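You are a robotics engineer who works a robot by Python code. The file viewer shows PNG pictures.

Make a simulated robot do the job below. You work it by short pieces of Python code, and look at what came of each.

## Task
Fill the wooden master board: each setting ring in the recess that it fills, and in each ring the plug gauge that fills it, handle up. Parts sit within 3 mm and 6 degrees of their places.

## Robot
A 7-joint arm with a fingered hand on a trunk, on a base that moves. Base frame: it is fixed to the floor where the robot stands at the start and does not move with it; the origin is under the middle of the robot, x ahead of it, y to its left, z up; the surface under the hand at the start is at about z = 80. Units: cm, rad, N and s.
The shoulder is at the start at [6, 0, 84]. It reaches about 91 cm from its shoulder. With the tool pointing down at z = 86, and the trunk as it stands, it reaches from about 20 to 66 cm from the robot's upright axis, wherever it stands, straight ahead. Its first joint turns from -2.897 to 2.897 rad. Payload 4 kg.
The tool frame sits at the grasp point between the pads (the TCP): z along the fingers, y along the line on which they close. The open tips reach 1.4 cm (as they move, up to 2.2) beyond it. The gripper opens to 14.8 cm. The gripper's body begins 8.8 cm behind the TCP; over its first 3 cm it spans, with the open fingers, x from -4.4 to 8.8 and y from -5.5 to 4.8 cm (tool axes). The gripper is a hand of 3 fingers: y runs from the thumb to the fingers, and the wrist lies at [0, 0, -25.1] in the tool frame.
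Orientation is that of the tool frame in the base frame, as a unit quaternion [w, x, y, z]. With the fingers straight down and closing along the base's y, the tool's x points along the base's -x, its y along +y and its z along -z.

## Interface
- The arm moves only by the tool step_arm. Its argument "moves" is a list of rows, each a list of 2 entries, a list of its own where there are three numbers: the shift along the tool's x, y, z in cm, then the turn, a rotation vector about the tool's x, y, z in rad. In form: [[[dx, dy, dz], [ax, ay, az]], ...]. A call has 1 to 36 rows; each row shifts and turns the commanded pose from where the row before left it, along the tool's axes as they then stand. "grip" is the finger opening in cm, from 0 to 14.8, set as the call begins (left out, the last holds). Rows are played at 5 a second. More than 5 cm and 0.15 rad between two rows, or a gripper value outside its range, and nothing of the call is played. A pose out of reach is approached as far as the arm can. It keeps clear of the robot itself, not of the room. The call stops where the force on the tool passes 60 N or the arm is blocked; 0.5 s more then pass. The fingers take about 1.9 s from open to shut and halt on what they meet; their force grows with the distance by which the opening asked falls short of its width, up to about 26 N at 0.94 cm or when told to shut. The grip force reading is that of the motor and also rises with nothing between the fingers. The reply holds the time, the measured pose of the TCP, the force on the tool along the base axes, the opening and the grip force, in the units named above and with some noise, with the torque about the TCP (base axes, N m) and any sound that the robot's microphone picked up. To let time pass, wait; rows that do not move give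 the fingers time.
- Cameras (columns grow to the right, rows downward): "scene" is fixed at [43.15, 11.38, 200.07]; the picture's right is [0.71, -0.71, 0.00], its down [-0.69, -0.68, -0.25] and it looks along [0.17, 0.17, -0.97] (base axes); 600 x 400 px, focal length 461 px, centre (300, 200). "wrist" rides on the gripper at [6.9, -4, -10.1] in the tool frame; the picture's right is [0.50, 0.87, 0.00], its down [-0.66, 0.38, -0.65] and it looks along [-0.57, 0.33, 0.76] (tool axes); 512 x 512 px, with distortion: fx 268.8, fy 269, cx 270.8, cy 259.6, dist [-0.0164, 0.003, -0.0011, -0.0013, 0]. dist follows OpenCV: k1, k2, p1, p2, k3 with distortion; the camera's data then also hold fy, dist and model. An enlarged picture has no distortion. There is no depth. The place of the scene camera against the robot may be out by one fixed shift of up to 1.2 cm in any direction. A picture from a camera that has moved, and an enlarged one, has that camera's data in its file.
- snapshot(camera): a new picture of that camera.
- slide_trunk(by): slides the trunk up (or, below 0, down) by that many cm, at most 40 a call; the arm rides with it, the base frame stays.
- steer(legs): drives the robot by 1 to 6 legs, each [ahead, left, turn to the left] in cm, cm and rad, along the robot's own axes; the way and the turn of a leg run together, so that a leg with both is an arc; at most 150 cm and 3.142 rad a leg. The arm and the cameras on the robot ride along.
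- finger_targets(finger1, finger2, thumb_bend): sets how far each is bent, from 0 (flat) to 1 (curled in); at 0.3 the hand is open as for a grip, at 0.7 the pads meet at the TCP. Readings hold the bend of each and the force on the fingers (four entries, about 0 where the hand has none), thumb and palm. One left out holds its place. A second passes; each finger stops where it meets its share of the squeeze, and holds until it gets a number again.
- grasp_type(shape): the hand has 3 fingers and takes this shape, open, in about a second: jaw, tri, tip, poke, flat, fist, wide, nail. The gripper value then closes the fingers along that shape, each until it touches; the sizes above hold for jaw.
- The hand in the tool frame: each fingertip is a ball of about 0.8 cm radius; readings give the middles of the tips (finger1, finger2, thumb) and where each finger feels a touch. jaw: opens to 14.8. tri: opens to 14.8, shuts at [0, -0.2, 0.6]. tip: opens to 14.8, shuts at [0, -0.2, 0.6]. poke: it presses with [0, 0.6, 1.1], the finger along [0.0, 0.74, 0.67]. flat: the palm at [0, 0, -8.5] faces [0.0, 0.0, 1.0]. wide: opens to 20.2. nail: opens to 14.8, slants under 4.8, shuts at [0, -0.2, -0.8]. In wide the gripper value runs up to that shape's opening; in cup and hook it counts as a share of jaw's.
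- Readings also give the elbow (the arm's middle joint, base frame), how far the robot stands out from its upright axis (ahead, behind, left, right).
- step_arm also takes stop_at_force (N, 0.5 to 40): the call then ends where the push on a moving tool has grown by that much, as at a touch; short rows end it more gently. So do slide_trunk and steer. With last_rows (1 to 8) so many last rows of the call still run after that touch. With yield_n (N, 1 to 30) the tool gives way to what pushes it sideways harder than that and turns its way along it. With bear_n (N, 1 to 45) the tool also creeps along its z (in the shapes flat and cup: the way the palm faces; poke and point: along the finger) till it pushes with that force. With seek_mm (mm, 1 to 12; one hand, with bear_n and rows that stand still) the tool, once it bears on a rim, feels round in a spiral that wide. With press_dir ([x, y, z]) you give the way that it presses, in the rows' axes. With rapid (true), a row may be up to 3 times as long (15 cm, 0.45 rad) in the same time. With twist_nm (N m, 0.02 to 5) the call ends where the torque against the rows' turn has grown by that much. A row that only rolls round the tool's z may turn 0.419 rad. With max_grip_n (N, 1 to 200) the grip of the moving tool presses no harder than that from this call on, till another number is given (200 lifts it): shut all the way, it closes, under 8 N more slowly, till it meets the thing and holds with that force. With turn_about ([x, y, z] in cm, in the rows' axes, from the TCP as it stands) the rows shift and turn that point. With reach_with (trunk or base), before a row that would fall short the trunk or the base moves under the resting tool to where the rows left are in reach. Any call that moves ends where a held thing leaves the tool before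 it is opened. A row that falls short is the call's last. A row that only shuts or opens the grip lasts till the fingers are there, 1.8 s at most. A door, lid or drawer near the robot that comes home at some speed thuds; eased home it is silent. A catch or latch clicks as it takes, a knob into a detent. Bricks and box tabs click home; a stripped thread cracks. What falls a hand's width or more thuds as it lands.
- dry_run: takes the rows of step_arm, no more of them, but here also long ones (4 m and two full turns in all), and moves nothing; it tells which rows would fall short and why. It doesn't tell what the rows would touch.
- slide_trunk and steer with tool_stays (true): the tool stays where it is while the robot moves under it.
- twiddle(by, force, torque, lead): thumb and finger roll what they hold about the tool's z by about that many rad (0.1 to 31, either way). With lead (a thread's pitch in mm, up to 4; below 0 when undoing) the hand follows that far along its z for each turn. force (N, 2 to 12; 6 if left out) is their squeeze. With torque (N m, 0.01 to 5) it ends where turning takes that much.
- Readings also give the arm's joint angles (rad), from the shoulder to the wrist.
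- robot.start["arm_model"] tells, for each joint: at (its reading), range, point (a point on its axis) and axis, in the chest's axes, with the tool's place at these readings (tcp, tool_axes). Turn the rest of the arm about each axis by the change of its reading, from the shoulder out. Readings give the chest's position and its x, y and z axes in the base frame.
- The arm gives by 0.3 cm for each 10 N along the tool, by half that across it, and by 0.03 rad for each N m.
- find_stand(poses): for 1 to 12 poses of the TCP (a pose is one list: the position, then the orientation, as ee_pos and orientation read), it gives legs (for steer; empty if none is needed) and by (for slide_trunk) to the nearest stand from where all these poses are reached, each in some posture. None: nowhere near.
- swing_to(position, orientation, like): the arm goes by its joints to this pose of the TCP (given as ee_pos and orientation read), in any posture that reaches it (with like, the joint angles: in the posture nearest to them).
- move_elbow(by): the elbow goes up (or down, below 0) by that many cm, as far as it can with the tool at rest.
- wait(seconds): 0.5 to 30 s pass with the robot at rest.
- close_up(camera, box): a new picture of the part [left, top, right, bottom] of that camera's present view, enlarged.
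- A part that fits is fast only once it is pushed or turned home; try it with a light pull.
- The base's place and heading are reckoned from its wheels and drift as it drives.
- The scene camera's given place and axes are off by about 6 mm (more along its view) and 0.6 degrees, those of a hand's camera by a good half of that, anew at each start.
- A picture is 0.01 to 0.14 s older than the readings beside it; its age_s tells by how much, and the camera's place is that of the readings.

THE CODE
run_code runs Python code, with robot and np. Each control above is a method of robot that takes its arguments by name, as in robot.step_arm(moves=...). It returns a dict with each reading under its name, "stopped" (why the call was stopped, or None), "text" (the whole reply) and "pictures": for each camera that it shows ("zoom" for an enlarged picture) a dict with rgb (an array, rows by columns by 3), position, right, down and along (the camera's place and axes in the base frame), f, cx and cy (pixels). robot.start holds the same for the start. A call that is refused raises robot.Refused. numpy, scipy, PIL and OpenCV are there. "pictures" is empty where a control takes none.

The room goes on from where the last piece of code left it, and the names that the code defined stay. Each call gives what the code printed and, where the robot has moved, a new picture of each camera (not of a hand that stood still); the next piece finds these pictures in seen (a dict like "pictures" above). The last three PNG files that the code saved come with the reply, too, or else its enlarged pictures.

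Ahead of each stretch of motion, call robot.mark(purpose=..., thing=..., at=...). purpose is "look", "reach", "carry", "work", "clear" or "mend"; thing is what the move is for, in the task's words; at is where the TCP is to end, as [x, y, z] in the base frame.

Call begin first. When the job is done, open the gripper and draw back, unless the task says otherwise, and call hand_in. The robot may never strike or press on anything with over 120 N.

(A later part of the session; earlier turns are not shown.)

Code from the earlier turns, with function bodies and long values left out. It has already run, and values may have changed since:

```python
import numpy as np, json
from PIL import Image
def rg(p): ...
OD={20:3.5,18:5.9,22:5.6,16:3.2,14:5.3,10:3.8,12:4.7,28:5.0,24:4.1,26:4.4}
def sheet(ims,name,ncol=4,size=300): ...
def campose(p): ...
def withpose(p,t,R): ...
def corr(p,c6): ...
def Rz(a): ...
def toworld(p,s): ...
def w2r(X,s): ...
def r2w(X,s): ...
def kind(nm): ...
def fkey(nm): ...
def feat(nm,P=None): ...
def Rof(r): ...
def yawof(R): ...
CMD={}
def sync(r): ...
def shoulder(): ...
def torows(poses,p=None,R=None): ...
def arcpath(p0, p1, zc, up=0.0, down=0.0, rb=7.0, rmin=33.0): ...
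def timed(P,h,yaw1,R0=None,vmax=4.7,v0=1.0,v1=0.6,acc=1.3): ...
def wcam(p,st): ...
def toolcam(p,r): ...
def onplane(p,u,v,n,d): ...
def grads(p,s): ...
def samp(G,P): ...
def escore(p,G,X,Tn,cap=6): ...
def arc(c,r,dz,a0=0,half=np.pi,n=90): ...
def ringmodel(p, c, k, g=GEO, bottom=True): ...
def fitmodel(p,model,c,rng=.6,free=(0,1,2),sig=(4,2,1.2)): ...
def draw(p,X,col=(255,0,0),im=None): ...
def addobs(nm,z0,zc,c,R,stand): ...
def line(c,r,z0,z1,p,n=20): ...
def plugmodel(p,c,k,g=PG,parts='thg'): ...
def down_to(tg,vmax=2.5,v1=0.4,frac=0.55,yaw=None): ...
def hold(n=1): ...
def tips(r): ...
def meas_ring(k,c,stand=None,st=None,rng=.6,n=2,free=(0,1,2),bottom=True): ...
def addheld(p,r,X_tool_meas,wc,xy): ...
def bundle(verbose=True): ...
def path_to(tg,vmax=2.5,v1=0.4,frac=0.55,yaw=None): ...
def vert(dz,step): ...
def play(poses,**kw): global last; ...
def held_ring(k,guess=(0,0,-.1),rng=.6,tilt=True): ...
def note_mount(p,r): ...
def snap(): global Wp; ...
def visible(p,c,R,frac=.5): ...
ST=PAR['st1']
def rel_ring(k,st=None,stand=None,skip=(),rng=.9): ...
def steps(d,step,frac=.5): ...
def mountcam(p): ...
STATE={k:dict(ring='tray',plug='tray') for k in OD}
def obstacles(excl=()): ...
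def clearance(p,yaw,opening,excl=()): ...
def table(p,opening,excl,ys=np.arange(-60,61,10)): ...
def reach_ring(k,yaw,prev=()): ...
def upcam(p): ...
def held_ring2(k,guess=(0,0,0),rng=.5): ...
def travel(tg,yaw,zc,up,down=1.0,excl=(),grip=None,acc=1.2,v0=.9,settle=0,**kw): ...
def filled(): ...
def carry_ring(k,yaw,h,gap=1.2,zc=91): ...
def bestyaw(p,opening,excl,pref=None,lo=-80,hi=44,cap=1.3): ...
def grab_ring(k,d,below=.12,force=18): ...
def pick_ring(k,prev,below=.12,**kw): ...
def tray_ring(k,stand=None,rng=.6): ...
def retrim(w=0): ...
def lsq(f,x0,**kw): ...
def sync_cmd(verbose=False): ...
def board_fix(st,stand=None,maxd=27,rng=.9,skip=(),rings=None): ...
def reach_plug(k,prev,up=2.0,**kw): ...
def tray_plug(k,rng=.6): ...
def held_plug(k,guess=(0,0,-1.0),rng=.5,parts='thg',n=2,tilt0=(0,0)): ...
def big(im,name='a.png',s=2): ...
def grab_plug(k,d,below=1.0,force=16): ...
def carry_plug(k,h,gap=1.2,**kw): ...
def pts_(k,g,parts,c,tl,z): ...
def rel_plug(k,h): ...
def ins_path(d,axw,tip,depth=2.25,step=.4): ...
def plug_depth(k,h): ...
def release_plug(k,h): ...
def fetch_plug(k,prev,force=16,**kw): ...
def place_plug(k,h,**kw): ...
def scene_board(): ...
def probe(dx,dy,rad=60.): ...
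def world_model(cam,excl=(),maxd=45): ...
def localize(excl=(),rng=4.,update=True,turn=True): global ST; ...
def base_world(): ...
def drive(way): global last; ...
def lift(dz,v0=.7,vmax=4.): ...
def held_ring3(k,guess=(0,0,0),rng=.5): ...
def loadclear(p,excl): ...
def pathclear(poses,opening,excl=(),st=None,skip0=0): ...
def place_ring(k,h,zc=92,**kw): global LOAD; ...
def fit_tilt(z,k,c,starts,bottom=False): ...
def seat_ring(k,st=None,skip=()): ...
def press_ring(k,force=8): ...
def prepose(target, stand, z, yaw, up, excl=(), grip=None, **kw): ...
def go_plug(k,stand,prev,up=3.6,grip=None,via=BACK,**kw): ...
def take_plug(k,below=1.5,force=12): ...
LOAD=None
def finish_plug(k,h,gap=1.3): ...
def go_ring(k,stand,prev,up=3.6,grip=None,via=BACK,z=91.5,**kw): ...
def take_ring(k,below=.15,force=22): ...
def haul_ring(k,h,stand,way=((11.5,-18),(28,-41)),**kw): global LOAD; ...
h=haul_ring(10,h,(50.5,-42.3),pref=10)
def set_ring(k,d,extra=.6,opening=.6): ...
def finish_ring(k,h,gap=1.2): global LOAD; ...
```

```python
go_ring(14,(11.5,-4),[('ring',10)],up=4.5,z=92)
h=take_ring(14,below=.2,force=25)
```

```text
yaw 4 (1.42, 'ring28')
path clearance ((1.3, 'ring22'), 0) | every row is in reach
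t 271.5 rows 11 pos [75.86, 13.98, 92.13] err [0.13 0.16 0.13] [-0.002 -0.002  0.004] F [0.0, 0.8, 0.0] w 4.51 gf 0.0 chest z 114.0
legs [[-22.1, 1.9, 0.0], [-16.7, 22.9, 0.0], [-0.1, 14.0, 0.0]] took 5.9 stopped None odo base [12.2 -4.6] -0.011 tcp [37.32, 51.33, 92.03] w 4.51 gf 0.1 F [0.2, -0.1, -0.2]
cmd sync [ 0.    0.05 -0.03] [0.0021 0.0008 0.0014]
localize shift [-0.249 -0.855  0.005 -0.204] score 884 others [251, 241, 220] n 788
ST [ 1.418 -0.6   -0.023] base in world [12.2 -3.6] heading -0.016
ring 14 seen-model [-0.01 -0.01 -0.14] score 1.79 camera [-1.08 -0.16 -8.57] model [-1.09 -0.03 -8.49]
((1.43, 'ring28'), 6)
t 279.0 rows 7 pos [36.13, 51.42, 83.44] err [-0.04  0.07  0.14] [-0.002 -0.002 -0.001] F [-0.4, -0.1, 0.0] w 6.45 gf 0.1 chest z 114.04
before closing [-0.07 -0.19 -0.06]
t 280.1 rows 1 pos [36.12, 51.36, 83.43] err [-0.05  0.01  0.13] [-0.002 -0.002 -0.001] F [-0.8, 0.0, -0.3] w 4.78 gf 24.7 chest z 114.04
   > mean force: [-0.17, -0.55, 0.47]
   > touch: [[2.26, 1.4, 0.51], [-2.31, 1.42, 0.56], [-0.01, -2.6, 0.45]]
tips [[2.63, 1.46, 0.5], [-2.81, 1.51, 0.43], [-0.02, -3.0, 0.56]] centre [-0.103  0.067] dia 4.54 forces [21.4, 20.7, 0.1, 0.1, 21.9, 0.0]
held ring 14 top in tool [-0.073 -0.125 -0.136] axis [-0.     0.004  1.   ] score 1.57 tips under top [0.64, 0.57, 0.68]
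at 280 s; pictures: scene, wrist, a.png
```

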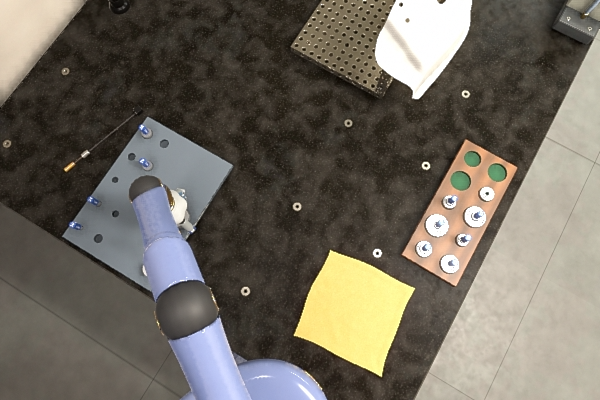

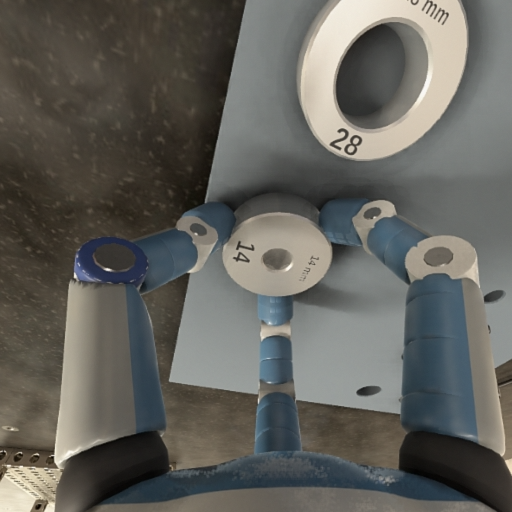

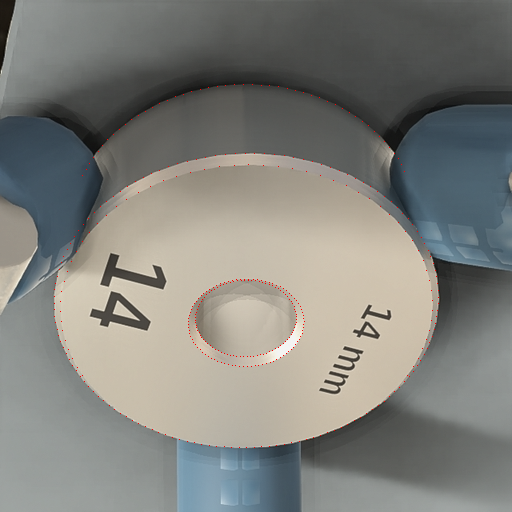

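```python
h=haul_ring(14,h,(57,-41),pref=4)
```

```text
yaw -16 (1.4, 'ring10')
cmd sync [-0.1   0.06 -0.  ] [ 0.  0. -0.]
path clearance ((1.77, 'ring28'), 0) | every row is in reach
t 283.0 rows 12 pos [51.81, 43.35, 91.53] err [0.21 0.08 0.03] [-0.001  0.004  0.003] F [0.5, -0.4, -3.5] w 4.83 gf 24.8 chest z 114.04
   > touch: [[2.33, 1.43, 0.53], [-2.29, 1.41, 0.52], [0.05, -2.49, 0.49]]
tips [[2.63, 1.46, 0.5], [-2.67, 1.63, 0.5], [-0.02, -3.0, 0.56]] centre [-0.068  0.046] dia 4.49 forces [22.1, 21.1, 0.0, 0.0, 21.7, 0.0]
held ring 14 top in tool [-0.068 -0.092 -0.145] axis [ 0.004 -0.     1.   ] score 1.98 tips under top [0.66, 0.63, 0.71]
legs [[-0.4, -14.4, 0.0]] took 1.8 stopped None odo base [ 11.4 -17.9] -0.017 tcp [51.55, 28.9, 91.59] w 4.83 gf 25.4 F [0.3, -0.5, -3.4]
   > touch: [[2.36, 1.37, 0.51], [-2.4, 1.38, 0.54], [0.05, -2.44, 0.47]]
cmd sync [-0.08  0.08 -0.04] [ 0.0002 -0.0004  0.0002]
tips [[2.63, 1.46, 0.5], [-2.67, 1.63, 0.5], [-0.02, -3.0, 0.56]] centre [-0.068  0.046] dia 4.49 forces [22.2, 21.1, 0.0, 0.1, 21.6, 0.1]
held ring 14 top in tool [-0.066 -0.088 -0.143] axis [ 0.003 -0.003  1.   ] score 2.06 tips under top [0.65, 0.63, 0.71]
legs [[17.0, -22.8, 0.0]] took 2.0 stopped None odo base [ 27.9 -41.1] -0.013 tcp [68.23, 6.29, 91.63] w 4.85 gf 25.0 F [-0.2, -0.1, -4.0]
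   > touch: [[2.37, 1.4, 0.61], [-2.32, 1.36, 0.5], [-0.02, -2.48, 0.49]]
cmd sync [ 0.02  0.08 -0.09] [ 0.0006 -0.0001 -0.0002]
tips [[2.71, 1.61, 0.49], [-2.67, 1.63, 0.5], [-0.02, -3.0, 0.56]] centre [0.014 0.093] dia 4.59 forces [22.8, 22.4, 0.1, 0.1, 21.3, 0.0]
held ring 14 top in tool [-0.08  -0.071 -0.158] axis [ 0.005 -0.006  1.   ] score 2.08 tips under top [0.65, 0.63, 0.74]
legs [[29.1, 0.5, 0.0]] took 2.7 stopped None odo base [ 55.8 -40.9] -0.014 tcp [96.05, 7.47, 91.69] w 4.81 gf 25.0 F [0.1, -0.4, -3.1]
   > touch: [[2.21, 1.36, 0.49], [-2.34, 1.41, 0.49], [0.02, -2.49, 0.52]]
cmd sync [-0.05  0.07 -0.15] [ 0.0021 -0.0006  0.0013]
tips [[2.71, 1.61, 0.49], [-2.67, 1.63, 0.5], [-0.02, -3.0, 0.56]] centre [0.014 0.093] dia 4.59 forces [23.7, 22.2, 0.0, 0.1, 21.1, 0.0]
held ring 14 top in tool [-0.077 -0.059 -0.135] axis [ 0.002 -0.005  1.   ] score 2.11 tips under top [0.62, 0.62, 0.71]
localize shift [-0.987  0.988 -0.    -0.078] score 989 others [309, 296, 294] n 910
ST [ 2.405 -1.587 -0.023] base in world [ 56.8 -41.9] heading -0.014
at 290 s; pictures: scene, wrist, a.png
```

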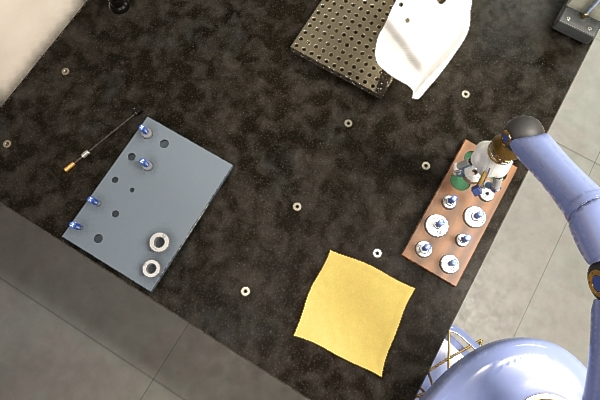

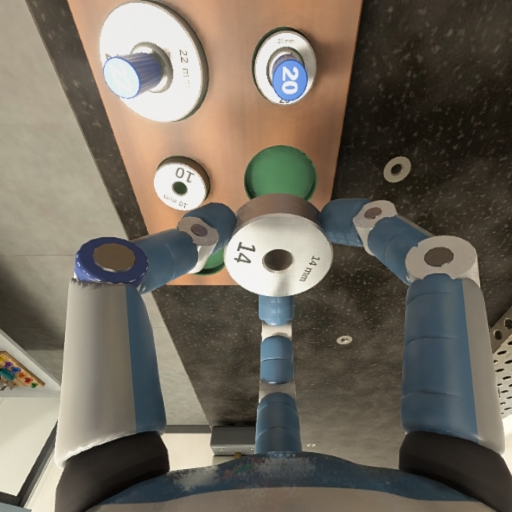

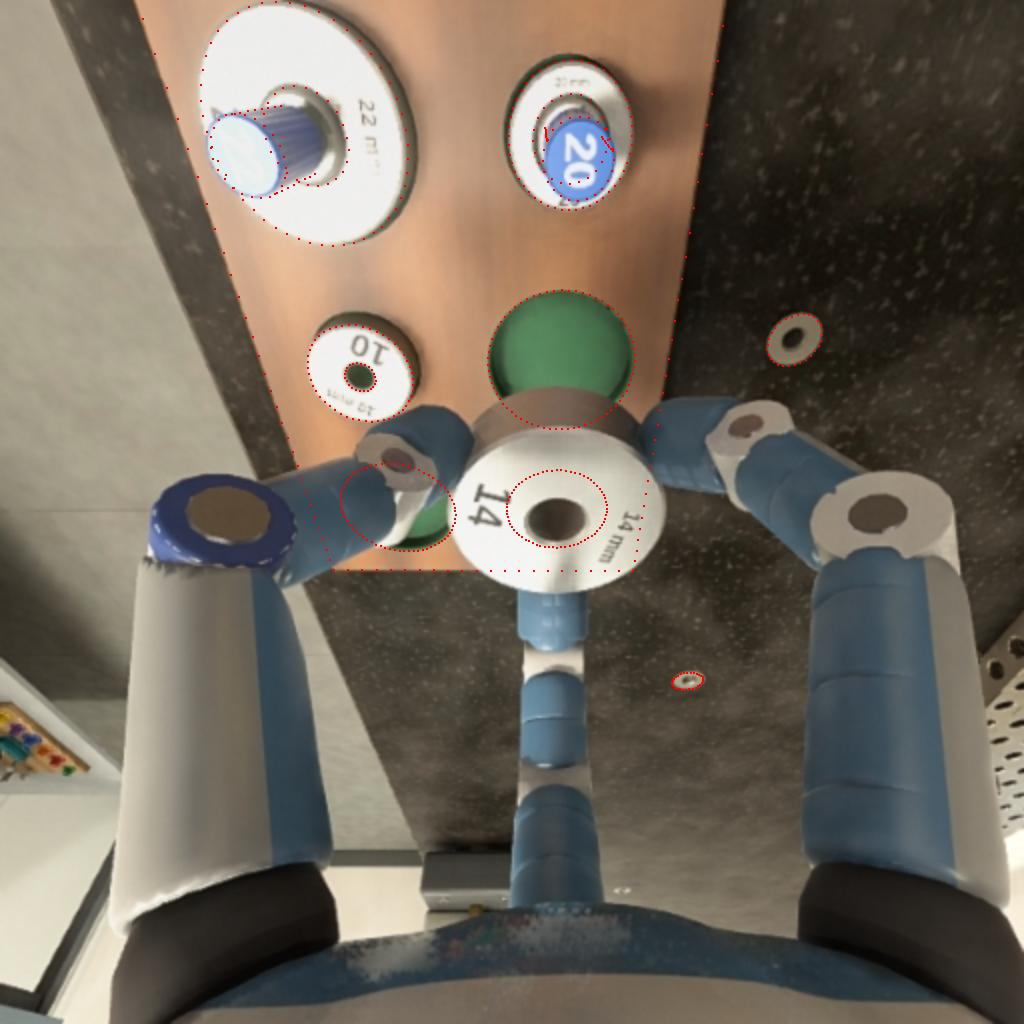

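```python
d=finish_ring(14,h)
```

```text
((2.21, 'ring10'), 4)
t 291.1 rows 6 pos [96.22, 7.93, 85.19] err [-0.02 -0.09 -0.02] [-0.002  0.002 -0.001] F [1.0, 0.7, -2.8] w 4.81 gf 24.6 chest z 114.11
   > touch: [[2.36, 1.45, 0.46], [-2.35, 1.44, 0.49], [-0.04, -2.49, 0.5]]
board [ 0.037  0.003 -0.033  0.001  0.001  0.005] pts {14: 34, 28: 80, 26: 69} med res 0.0032 rings {20: [-0.01, -0.07, -0.01], 22: [0.04, 0.06, 0.03], 10: [0.02, 0.01, -0.01]}
ring 14 score 2.08 ring-tcp [ 0.1  -0.04  0.03] need (bottom to rim) [ 0.005  0.053 -1.104]
t 293.0 rows 8 pos [96.25, 8.05, 83.7] err [ 0.   -0.03  0.19] [-0.002  0.    -0.001] F [0.7, 0.5, -2.2] w 4.81 gf 24.8 chest z 114.12
   > touch: [[2.31, 1.43, 0.55], [-2.27, 1.45, 0.63], [0.01, -2.47, 0.5]]
board [ 0.035  0.076 -0.009  0.001  0.     0.003] pts {14: 16, 28: 82, 26: 80} med res 0.0038 rings {20: [-0.01, -0.06, 0.0], 22: [0.02, 0.07, 0.04]}
ring 14 score 2.08 ring-tcp [0.12 0.02 0.09] need (bottom to rim) [-0.046 -0.048  0.35 ]
t 294.5 rows 1 pos [96.23, 7.97, 83.64] err [-0.02 -0.11  0.13] [ 0.     0.    -0.001] F [-0.2, -1.5, 3.4] w 5.84 gf 0.0 chest z 114.12
   > mean force: [0.1, -0.31, 2.07]
   > touch: [[3.19, 1.95, 1.52], [-3.24, 1.69, 1.53], -]
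board [ 0.149 -0.069 -0.016  0.003  0.001  0.008] pts {28: 91, 26: 80} med res 0.0032 rings {20: [-0.02, -0.13, -0.01], 22: [0.05, 0.01, 0.0]}
ring 14 top centre minus recess centre [-0.025  0.026  1.084] normal [ 0.001 -0.001  1.   ] score 2.24
at 295 s; pictures: scene, wrist, b.png, a.png
```

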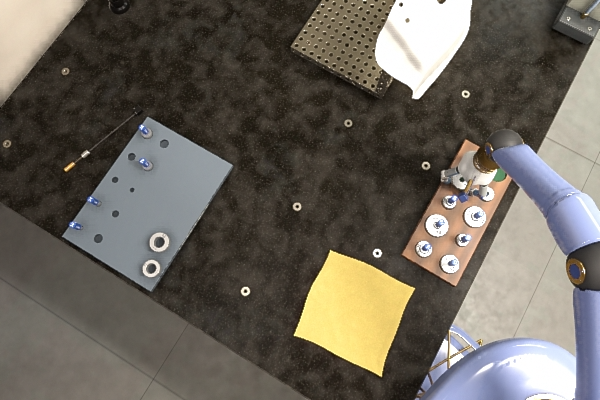

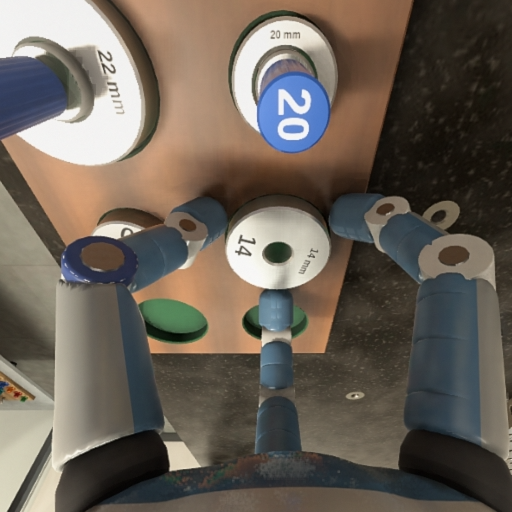

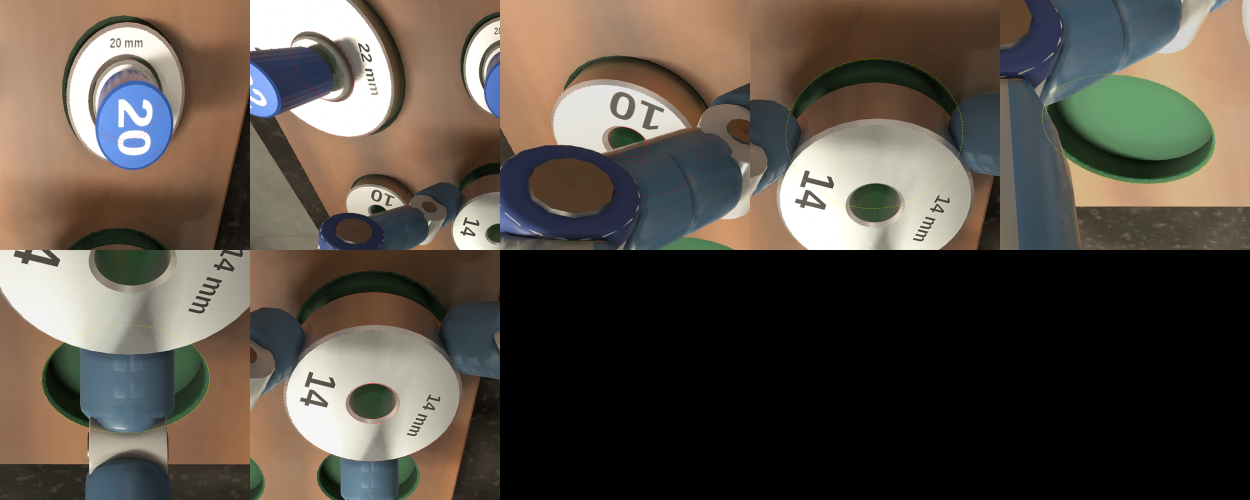

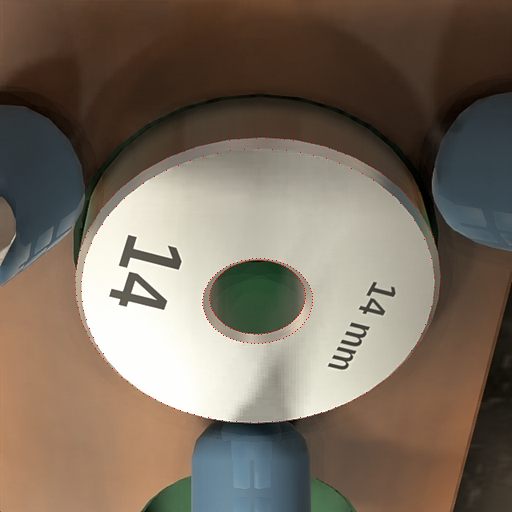

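```python
go_ring(28,(11.5,-9.5),[('ring',14)],up=4.5,z=92,via=[(27.5,-41)])
h=take_ring(28,below=.18,force=25)
```

```text
yaw -14 (1.55, 'ring26')
path clearance ((1.71, 'ring10'), 0) | every row is in reach
t 297.0 rows 10 pos [73.43, 19.44, 91.8] err [-0.02  0.12 -0.2 ] [ 0.004 -0.     0.002] F [-0.5, -0.2, 0.0] w 5.87 gf 0.0 chest z 114.11
legs [[-29.3, 0.5, 0.0], [-16.5, 31.3, 0.0]] took 5.4 stopped None odo base [10.7 -9.7] -0.013 tcp [26.95, 50.53, 91.76] w 5.87 gf 0.1 F [0.4, -1.0, -0.2]
cmd sync [ 0.1  -0.05  0.03] [ 0.0009  0.0019 -0.0018]
localize shift [ 0.061 -0.913  0.009 -0.082] score 907 others [281, 271, 255] n 830
ST [ 2.156 -0.97  -0.033] base in world [10.1 -8.6] heading -0.023
ring 28 seen-model [-0.02 -0.01 -0.02] score 1.9 camera [ 0.39 -0.78 -8.36] model [ 0.46 -0.7  -8.25]
((1.43, 'ring26'), 6)
t 304.2 rows 7 pos [27.62, 50.12, 83.4] err [0.18 0.25 0.09] [-0.002  0.002 -0.   ] F [-0.5, -0.7, -0.5] w 6.08 gf 0.1 chest z 113.96
before closing [ 0.06 -0.43 -0.07]
t 305.5 rows 1 pos [27.62, 50.11, 83.35] err [0.18 0.24 0.04] [ 0.     0.002 -0.   ] F [0.2, 0.8, 0.0] w 4.64 gf 24.6 chest z 113.96
   > mean force: [-0.06, -0.15, 0.25]
   > touch: [[2.18, 1.31, 0.52], [-2.08, 1.08, 0.58], [0.06, -2.5, 0.47]]
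tips [[2.61, 1.6, 0.46], [-2.36, 1.37, 0.45], [0.07, -3.03, 0.47]] centre [ 0.198 -0.088] dia 4.29 forces [22.1, 20.9, 0.0, 0.1, 22.1, 0.1]
held ring 28 top in tool [ 0.036 -0.193 -0.161] axis [-0.006  0.     1.   ] score 1.92 tips under top [0.6, 0.63, 0.63]
at 305 s; pictures: scene, wrist, a.png
```

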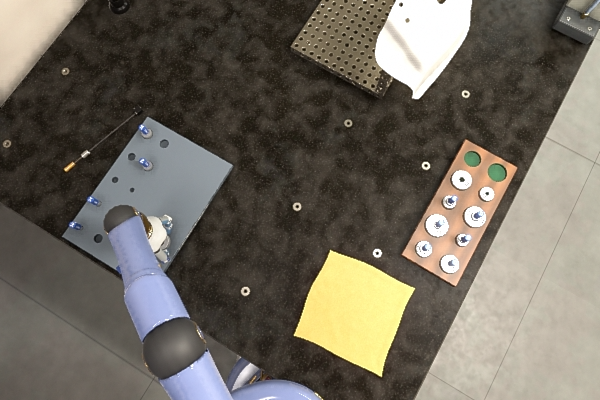

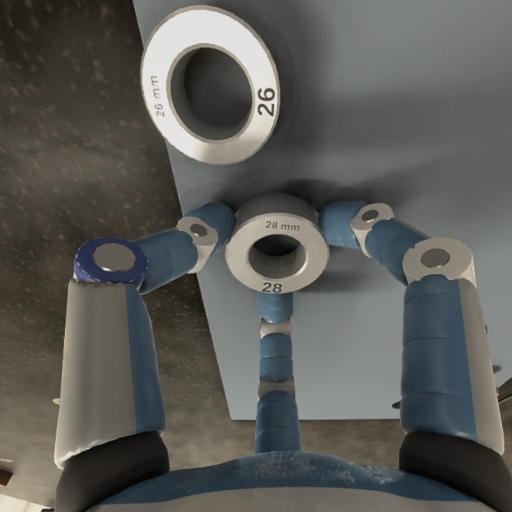

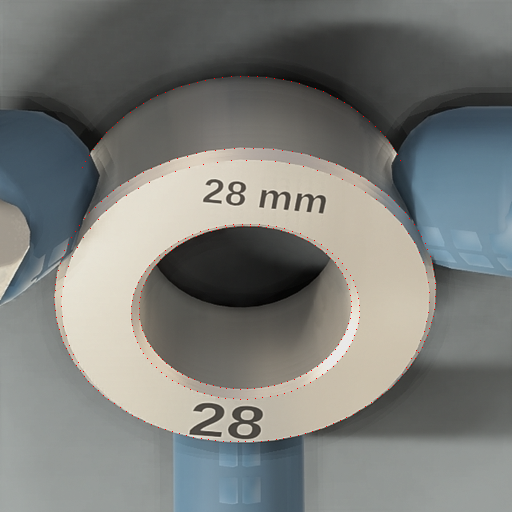

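```python
h=haul_ring(28,h,(58.5,-40.5),way=[(27,-41)])
```

```text
yaw -12 (2.39, 'ring14')
path clearance ((1.63, 'ring26'), 0) | every row is in reach
t 309.1 rows 16 pos [57.38, 31.58, 91.41] err [ 0.18 -0.07 -0.09] [-0.002  0.     0.001] F [0.0, -0.1, -2.8] w 4.66 gf 24.8 chest z 113.96
   > touch: [[2.27, 1.19, 0.5], [-2.04, 1.14, 0.48], [0.14, -2.49, 0.53]]
tips [[2.55, 1.49, 0.44], [-2.36, 1.37, 0.45], [0.07, -3.03, 0.47]] centre [ 0.133 -0.124] dia 4.21 forces [23.9, 19.8, 0.1, 0.0, 23.5, 0.1]
held ring 28 top in tool [ 0.089 -0.215 -0.164] axis [-0.014  0.01   1.   ] score 2.06 tips under top [0.59, 0.67, 0.61]
legs [[17.3, -32.1, 0.023]] took 2.5 stopped None odo base [ 27.1 -40.4] 0.004 tcp [74.46, 1.56, 91.35] w 4.66 gf 25.3 F [0.5, -0.9, -2.2]
   > touch: [[2.26, 1.2, 0.49], [-1.99, 1.09, 0.55], [0.1, -2.57, 0.49]]
cmd sync [-0.07  0.07 -0.05] [0.0002 0.0002 0.    ]
tips [[2.55, 1.49, 0.44], [-2.36, 1.37, 0.45], [0.07, -3.03, 0.47]] centre [ 0.133 -0.124] dia 4.21 forces [23.8, 19.2, 0.1, 0.1, 24.6, 0.0]
held ring 28 top in tool [ 0.079 -0.222 -0.152] axis [-0.013  0.015  1.   ] score 1.97 tips under top [0.59, 0.66, 0.58]
legs [[31.4, -0.2, 0.0]] took 3.0 stopped None odo base [ 59.  -40.3] -0.005 tcp [106.46, 2.44, 91.51] w 4.66 gf 24.7 F [-0.6, -0.4, -2.9]
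   > touch: [[2.18, 1.24, 0.52], [-2.01, 1.1, 0.53], [0.09, -2.59, 0.45]]
cmd sync [-0.05 -0.16 -0.21] [0.0022 0.0003 0.0007]
tips [[2.55, 1.49, 0.44], [-2.36, 1.37, 0.45], [0.07, -3.03, 0.47]] centre [ 0.133 -0.124] dia 4.21 forces [24.3, 18.4, 0.0, 0.1, 25.1, 0.1]
held ring 28 top in tool [ 0.062 -0.24  -0.162] axis [-0.007  0.01   1.   ] score 1.93 tips under top [0.6, 0.64, 0.6]
localize shift [-1.27   0.402  0.    -0.035] score 691 others [214, 176, 171] n 549
ST [ 3.432 -1.363 -0.033] base in world [ 60.3 -40.7] heading -0.005
at 315 s; pictures: scene, wrist, a.png
```

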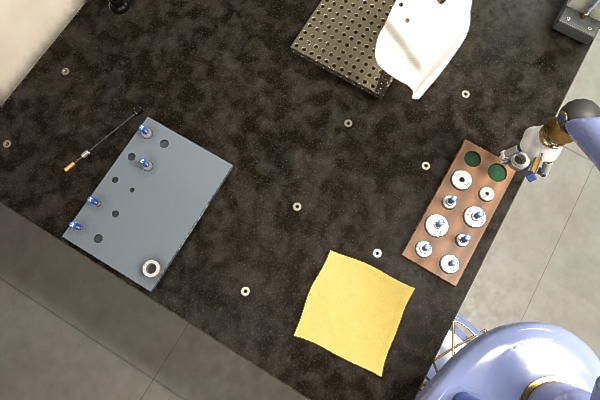

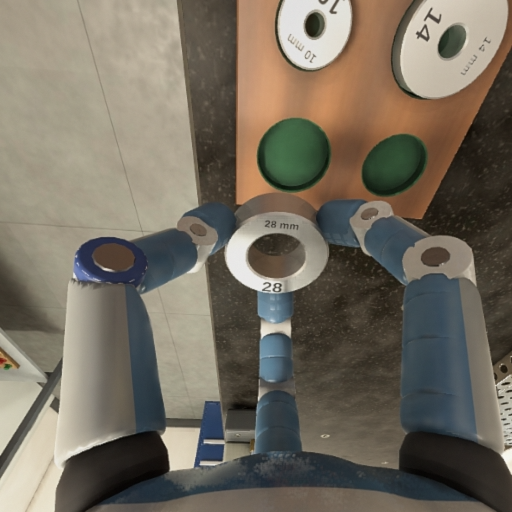

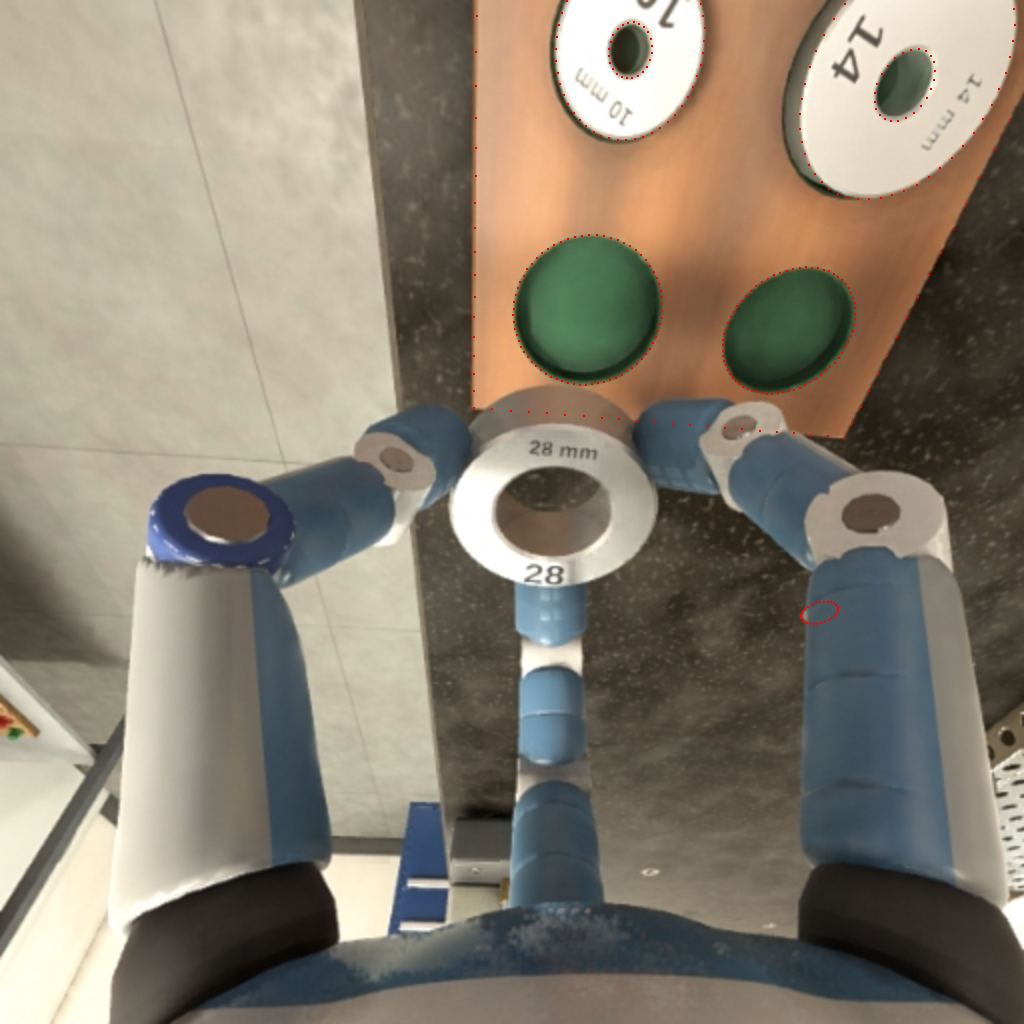

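```python
d=finish_ring(28,h)
```

```text
((2.98, 'load-ring10'), 5)
t 316.3 rows 7 pos [104.48, 3.34, 85.31] err [-0.05  0.29  0.12] [-0.004 -0.002 -0.001] F [-1.1, 0.5, -1.8] w 4.67 gf 25.5 chest z 114.01
   > touch: [[2.21, 1.23, 0.52], [-1.97, 1.15, 0.52], [0.02, -2.55, 0.53]]
board [ 0.035 -0.021  0.036  0.    -0.     0.001] pts {28: 42, 26: 59} med res 0.0032 rings {14: [0.04, -0.01, 0.0], 10: [0.01, -0.0, 0.02]}
ring 28 score 1.9 ring-tcp [-0.27 -0.4   0.21] need (bottom to rim) [ 0.246 -0.115 -1.333]
t 318.6 rows 9 pos [104.58, 3.03, 83.89] err [-0.19  0.09  0.  ] [-0.006 -0.004 -0.001] F [-1.0, 0.6, -0.8] w 4.75 gf 24.8 chest z 114.01
   > touch: [[2.14, 1.19, 0.52], [-2.02, 1.09, 0.54], [0.11, -2.62, 0.38]]
   > stopped in row 9: the force on the tool changed by as much as was asked; the commanded pose now lies on the row's line, as far along as the tool got
board [ 0.121 -0.033 -0.076 -0.    -0.     0.002] pts {28: 25, 26: 58} med res 0.0029 rings {14: [0.03, -0.02, -0.0], 10: [0.01, -0.01, 0.01]}
ring 28 score 1.9 ring-tcp [ 0.08 -0.36  0.09] need (bottom to rim) [-0.116  0.13   0.092]
NOT IN
at 319 s; pictures: scene, wrist, b.png, a.png
```

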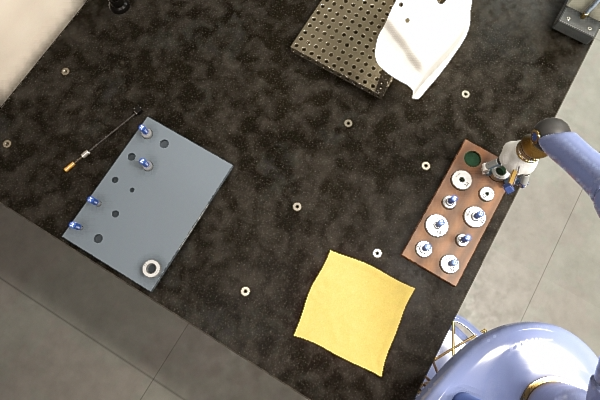

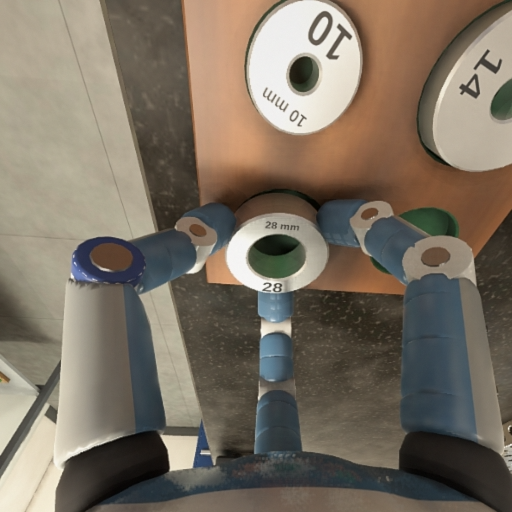

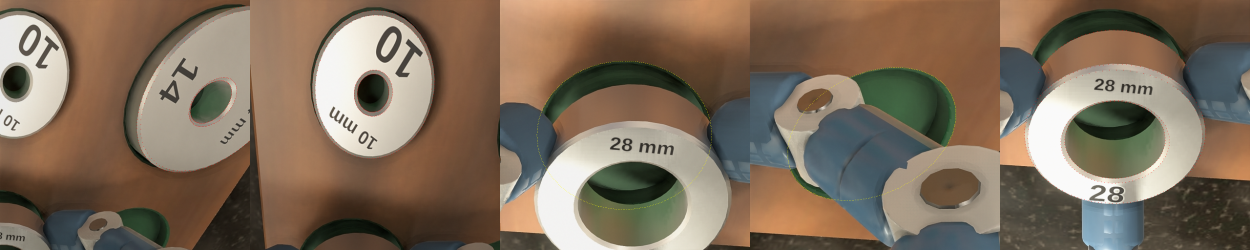

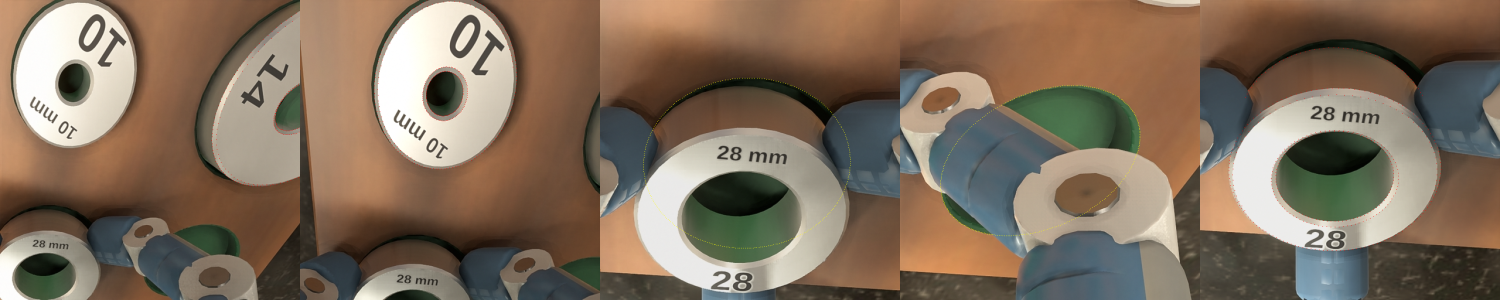

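```python
def nudge_ring(k,d,opening=.6):
    p=CMD['p']+[d[0]*.85,d[1]*.85,.03];ps=[(p,CMD['R'].copy())]*2+[(p-[0,0,.14*(i+1)],CMD['R'].copy()) for i in range(4)]
    r=play(ps,stop_at_force=6);d=rel_ring(k,skip=filled())
    if not(np.hypot(d[0],d[1])<.1 and d[2]>.15):
        print('NOT IN');sheet(rel_ring.ims,'a.png',5,300);return d
    robot.mark(purpose='clear',thing='setting ring %d'%k,at=[float(v) for v in CMD['p']])
    r=play(hold(1),grip=OD[k]+opening)
    d,im=seat_ring(k,skip=filled());Image.fromarray(im).save('a.png')
    if d[2]<1.2: STATE[k]['ring']='board'
    else: print('NOT SEATED')
    return d
d=nudge_ring(28,d)
```

```text
t 320.5 rows 6 pos [104.65, 3.09, 83.64] err [-0.02  0.04  0.  ] [-0.002 -0.004 -0.001] F [1.1, 1.5, -1.2] w 4.7 gf 25.1 chest z 114.01
   > touch: [[2.18, 1.09, 0.51], [-2.01, 1.13, 0.6], [0.07, -2.54, 0.48]]
   > stopped in row 6: the force on the tool changed by as much as was asked; the commanded pose now lies on the row's line, as far along as the tool got
board [ 0.049 -0.016 -0.085  0.001 -0.     0.   ] pts {28: 0, 26: 60} med res 0.0026 rings {14: [0.03, -0.0, 0.01], 10: [-0.01, -0.01, 0.03]}
ring 28 score 1.9 ring-tcp [-0.19 -0.32  0.06] need (bottom to rim) [0.007 0.047 0.365]
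t 322.3 rows 1 pos [104.52, 3.14, 83.53] err [-0.15  0.09 -0.11] [-0.002 -0.002 -0.001] F [-0.8, 0.2, 2.7] w 5.39 gf 0.1 chest z 114.02
   > mean force: [0.29, 0.26, 1.12]
   > touch: [[2.79, 1.92, 1.38], [-2.57, 1.8, 1.44], -]
board [ 0.043 -0.012 -0.059  0.    -0.    -0.001] pts {26: 64} med res 0.0023 rings {14: [0.03, -0.0, -0.0], 10: [-0.01, -0.01, 0.02]}
ring 28 top centre minus recess centre [-0.003 -0.038  1.06 ] normal [-0.001  0.     1.   ] score 2.02
at 322 s; pictures: scene, wrist, a.png
```

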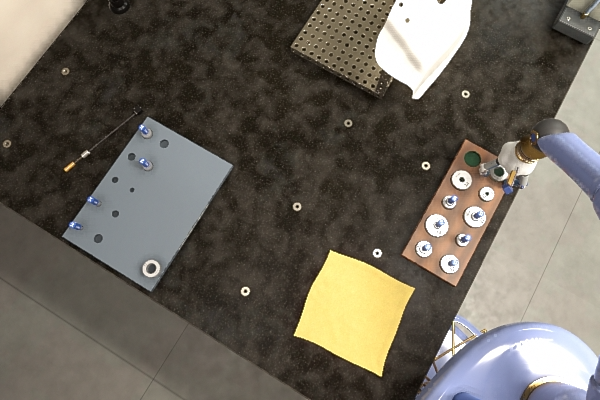

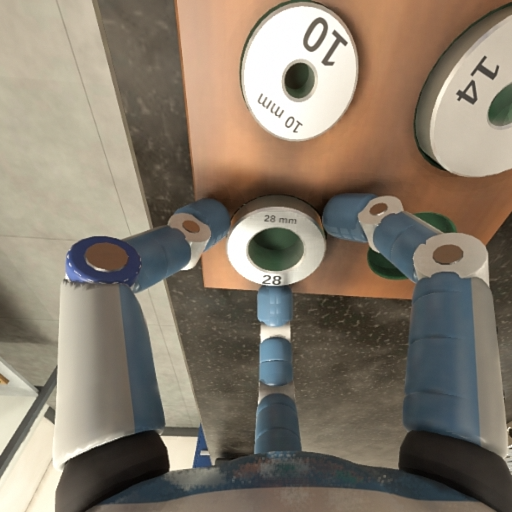

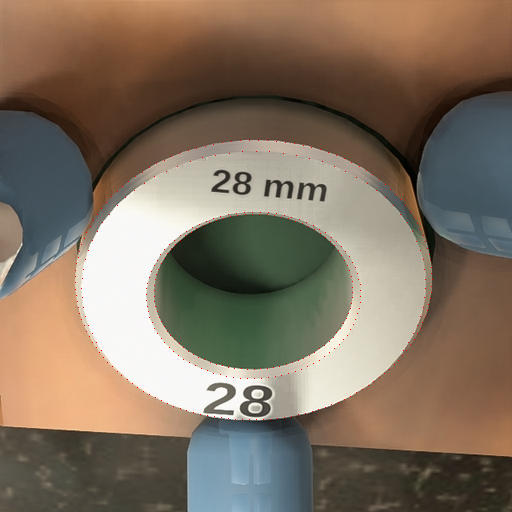

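```python
go_ring(26,(12.5,-13.5),[('ring',28)],up=4.5,z=92,via=[(28,-41.3)])
h=take_ring(26,below=.18,force=24)
```

```text
yaw -10 (16.0, 'plug10')
path clearance ((2.97, 'ring14'), 0) | every row is in reach
t 325.3 rows 13 pos [68.85, 20.67, 92.08] err [-0.25  0.01  0.08] [ 0.002 -0.002  0.002] F [-0.1, -0.5, 0.8] w 5.64 gf 0.0 chest z 114.01
legs [[-32.2, -0.7, 0.0], [-15.6, 27.7, 0.0]] took 5.2 stopped None odo base [ 13.2 -14.5] -0.013 tcp [21.08, 45.33, 92.09] w 5.64 gf 0.0 F [0.5, -0.2, 0.4]
localize shift [ 0.448 -0.793  0.007 -0.109] score 788 others [280, 250, 223] n 635
ST [ 2.871 -0.839 -0.04 ] base in world [ 12.3 -13.7] heading -0.02
ring 26 seen-model [ 0.04  0.02 -0.11] score 1.83 camera [-0.19  0.21 -8.64] model [-0.17  0.19 -8.61]
((15.81, 'plug10'), 6)
t 332.3 rows 7 pos [21.09, 45.66, 83.25] err [ 0.16  0.02 -0.1 ] [ 0.002 -0.002 -0.   ] F [-0.6, -0.6, -0.3] w 5.64 gf 0.0 chest z 114.15
before closing [-0.03 -0.2  -0.29]
t 334.1 rows 4 pos [21.06, 45.71, 83.53] err [0.13 0.07 0.05] [ 0.002 -0.002 -0.   ] F [0.1, -0.2, 0.4] w 3.96 gf 16.6 chest z 114.15
   > mean force: [0.2, -0.2, 0.42]
   > touch: [[2.02, 1.15, 0.45], [-1.85, 1.01, 0.5], [0.08, -2.14, 0.48]]
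tips [[2.41, 1.41, 0.54], [-2.15, 1.34, 0.41], [0.0, -2.65, 0.5]] centre [0.151 0.006] dia 3.72 forces [16.0, 15.1, 0.1, 0.0, 15.2, 0.1]
held ring 26 top in tool [ 0.042 -0.129 -0.209] axis [-0.01  0.    1.  ] score 1.89 tips under top [0.73, 0.64, 0.71]
at 334 s; pictures: scene, wrist, a.png
```

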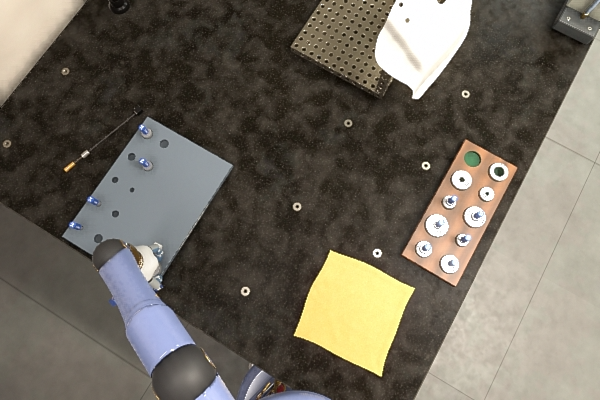

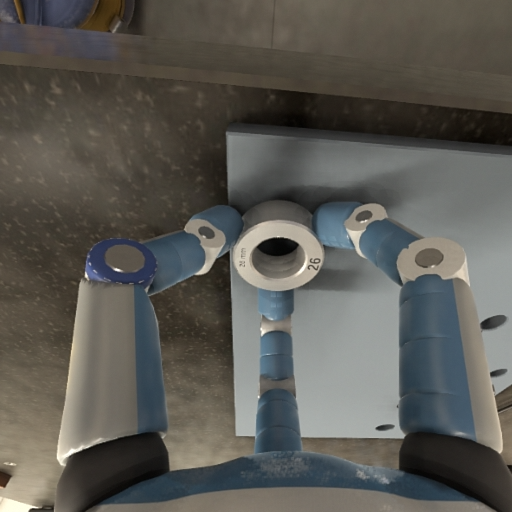

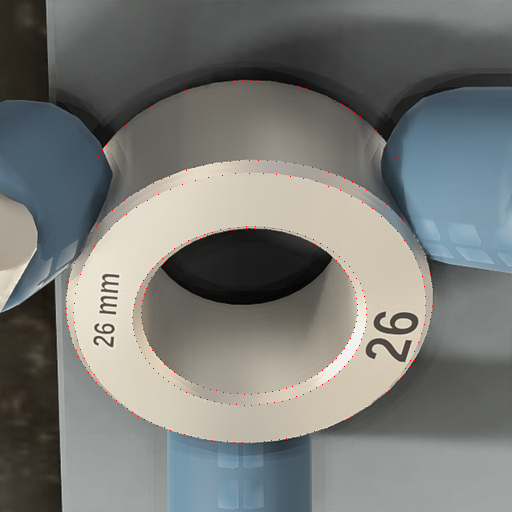

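```python
h=haul_ring(26,h,(62.5,-39.2),way=[(27,-41)])
```

```text
yaw -22 (1.4, 'ring28')
path clearance ((16.06, 'plug10'), 0) | every row is in reach
t 337.7 rows 16 pos [52.2, 33.31, 91.37] err [ 0.17  0.04 -0.13] [-0.001 -0.006  0.003] F [-0.2, -0.3, -1.9] w 4.0 gf 24.0 chest z 114.15
   > touch: [[2.09, 1.12, 0.51], [-1.79, 1.0, 0.48], [0.05, -2.19, 0.48]]
tips [[2.44, 1.42, 0.5], [-2.15, 1.34, 0.41], [0.0, -2.65, 0.5]] centre [0.169 0.015] dia 3.74 forces [22.9, 19.8, 0.0, 0.0, 22.3, 0.0]
held ring 26 top in tool [ 0.049 -0.106 -0.228] axis [-0.011 -0.003  1.   ] score 2.05 tips under top [0.7, 0.66, 0.74]
legs [[15.2, -27.0, 0.0]] took 2.3 stopped None odo base [ 26.7 -40.2] -0.017 tcp [67.49, 7.35, 91.37] w 4.0 gf 23.6 F [-0.4, 0.3, -1.4]
   > touch: [[2.04, 1.07, 0.48], [-1.84, 1.02, 0.51], [0.1, -2.06, 0.54]]
cmd sync [ 0.05 -0.05  0.02] [-0.0003  0.0008  0.0021]
tips [[2.44, 1.42, 0.5], [-2.15, 1.34, 0.41], [0.0, -2.65, 0.5]] centre [0.169 0.015] dia 3.74 forces [23.5, 19.5, 0.0, 0.0, 22.0, 0.0]
held ring 26 top in tool [ 0.057 -0.098 -0.229] axis [-0.011 -0.006  1.   ] score 2.05 tips under top [0.69, 0.65, 0.75]
legs [[35.7, 1.6, 0.0]] took 3.3 stopped None odo base [ 61.6 -39.2] -0.007 tcp [102.02, 10.2, 91.48] w 4.0 gf 23.0 F [0.8, 0.5, -2.4]
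   > touch: [[2.0, 1.15, 0.52], [-1.74, 1.01, 0.52], [0.04, -2.12, 0.52]]
cmd sync [-0.01 -0.11 -0.09] [ 0.0013 -0.0015 -0.0007]
tips [[2.44, 1.42, 0.5], [-2.15, 1.34, 0.41], [0.0, -2.65, 0.5]] centre [0.169 0.015] dia 3.74 forces [23.9, 20.3, 0.0, 0.1, 22.6, 0.0]
held ring 26 top in tool [ 0.022 -0.11  -0.231] axis [-0.007 -0.004  1.   ] score 2.26 tips under top [0.71, 0.65, 0.74]
localize shift [-1.047  0.355  0.003 -0.116] score 834 others [329, 205, 174] n 638
ST [ 3.984 -1.069 -0.043] base in world [ 62.5 -39.4] heading -0.01
at 343 s; pictures: scene, wrist, a.png
```

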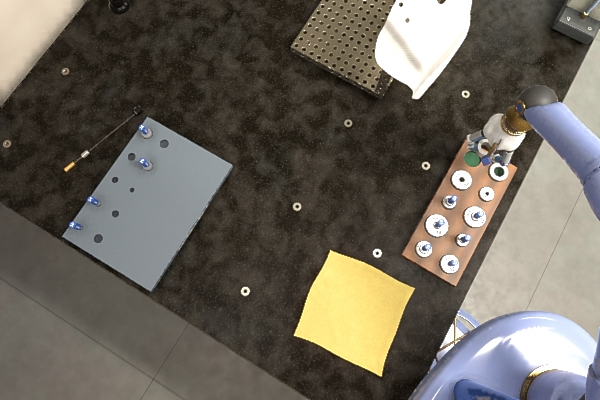

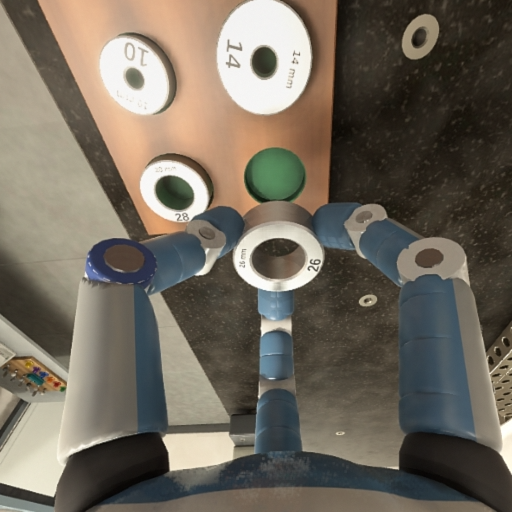

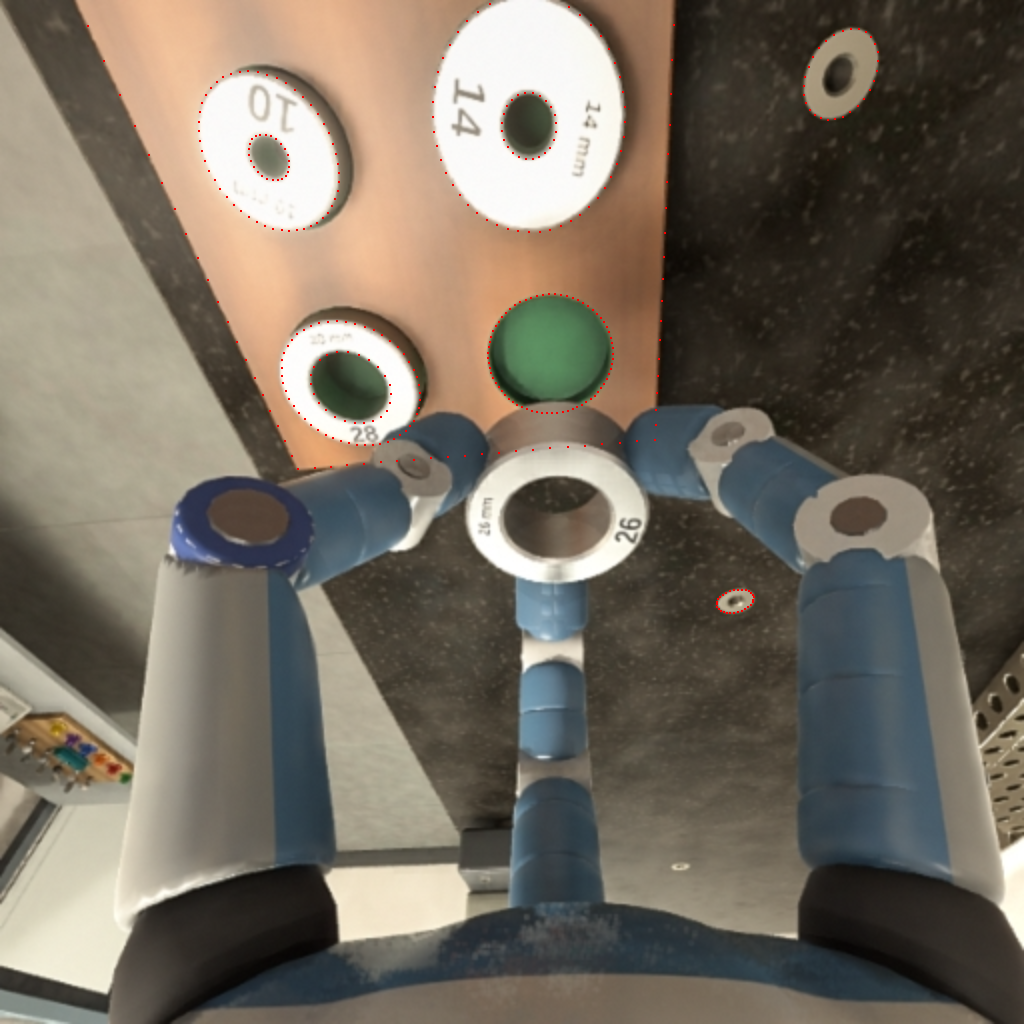

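```python
def finish_ring(k,h,gap=1.0):
    global LOAD
    c=w2r(feat('rec%d'%k)[0],ST);o=CMD['R']@h
    ps=path_to(np.array([c[0]-o[0],c[1]-o[1],c[2]+gap+2+h[2]]),vmax=2.2,v1=.2,frac=.5);ps+=[ps[-1]]*2
    LOAD=(OD[k]/2,2+h[2]);cl=pathclear(ps,OD[k],[('ring',k)]);LOAD=None;print(cl);assert cl[0][0]>.3
    r=play(ps);assert not r['stopped']
    d=rel_ring(k,skip=filled());sheet(rel_ring.ims,'b.png',5,250);assert np.hypot(d[0],d[1])<.8;return set_ring(k,d)
d=finish_ring(26,h)
```

```text
((1.99, 'ring28'), 5)
t 345.0 rows 8 pos [101.97, 10.24, 84.99] err [-0.2   0.06  0.07] [ 0.002 -0.     0.001] F [0.6, 0.8, -1.4] w 4.04 gf 24.5 chest z 114.09
   > mean force: [0.06, 0.1, -1.61]
   > touch: [[2.0, 1.1, 0.59], [-1.88, 1.07, 0.46], [0.08, -2.15, 0.47]]
board [-0.053 -0.02  -0.015  0.    -0.    -0.001] pts {26: 31} med res 0.0029 rings {14: [0.05, 0.0, 0.0], 10: [0.01, 0.02, 0.0]}
ring 26 score 2.12 ring-tcp [-0.14 -0.16  0.33] need (bottom to rim) [ 0.219 -0.012 -1.187]
t 347.2 rows 9 pos [102.35, 10.03, 83.87] err [-0.03 -0.14  0.  ] [ 0.002 -0.     0.001] F [0.0, 0.5, 0.0] w 4.03 gf 23.9 chest z 114.01
   > touch: [[2.02, 1.13, 0.48], [-1.82, 0.97, 0.54], [0.1, -2.14, 0.51]]
   > stopped in row 9: the force on the tool changed by as much as was asked; the commanded pose now lies on the row's line, as far along as the tool got
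board [ 0.025 -0.031  0.07  -0.    -0.    -0.001] pts {26: 28} med res 0.0023 rings {14: [0.05, 0.0, 0.02], 10: [0.01, 0.02, -0.01]}
ring 26 score 2.11 ring-tcp [-0.08 -0.04  0.37] need (bottom to rim) [-0.128  0.066 -0.021]
NOT IN
at 347 s; pictures: scene, wrist, b.png, a.png
```

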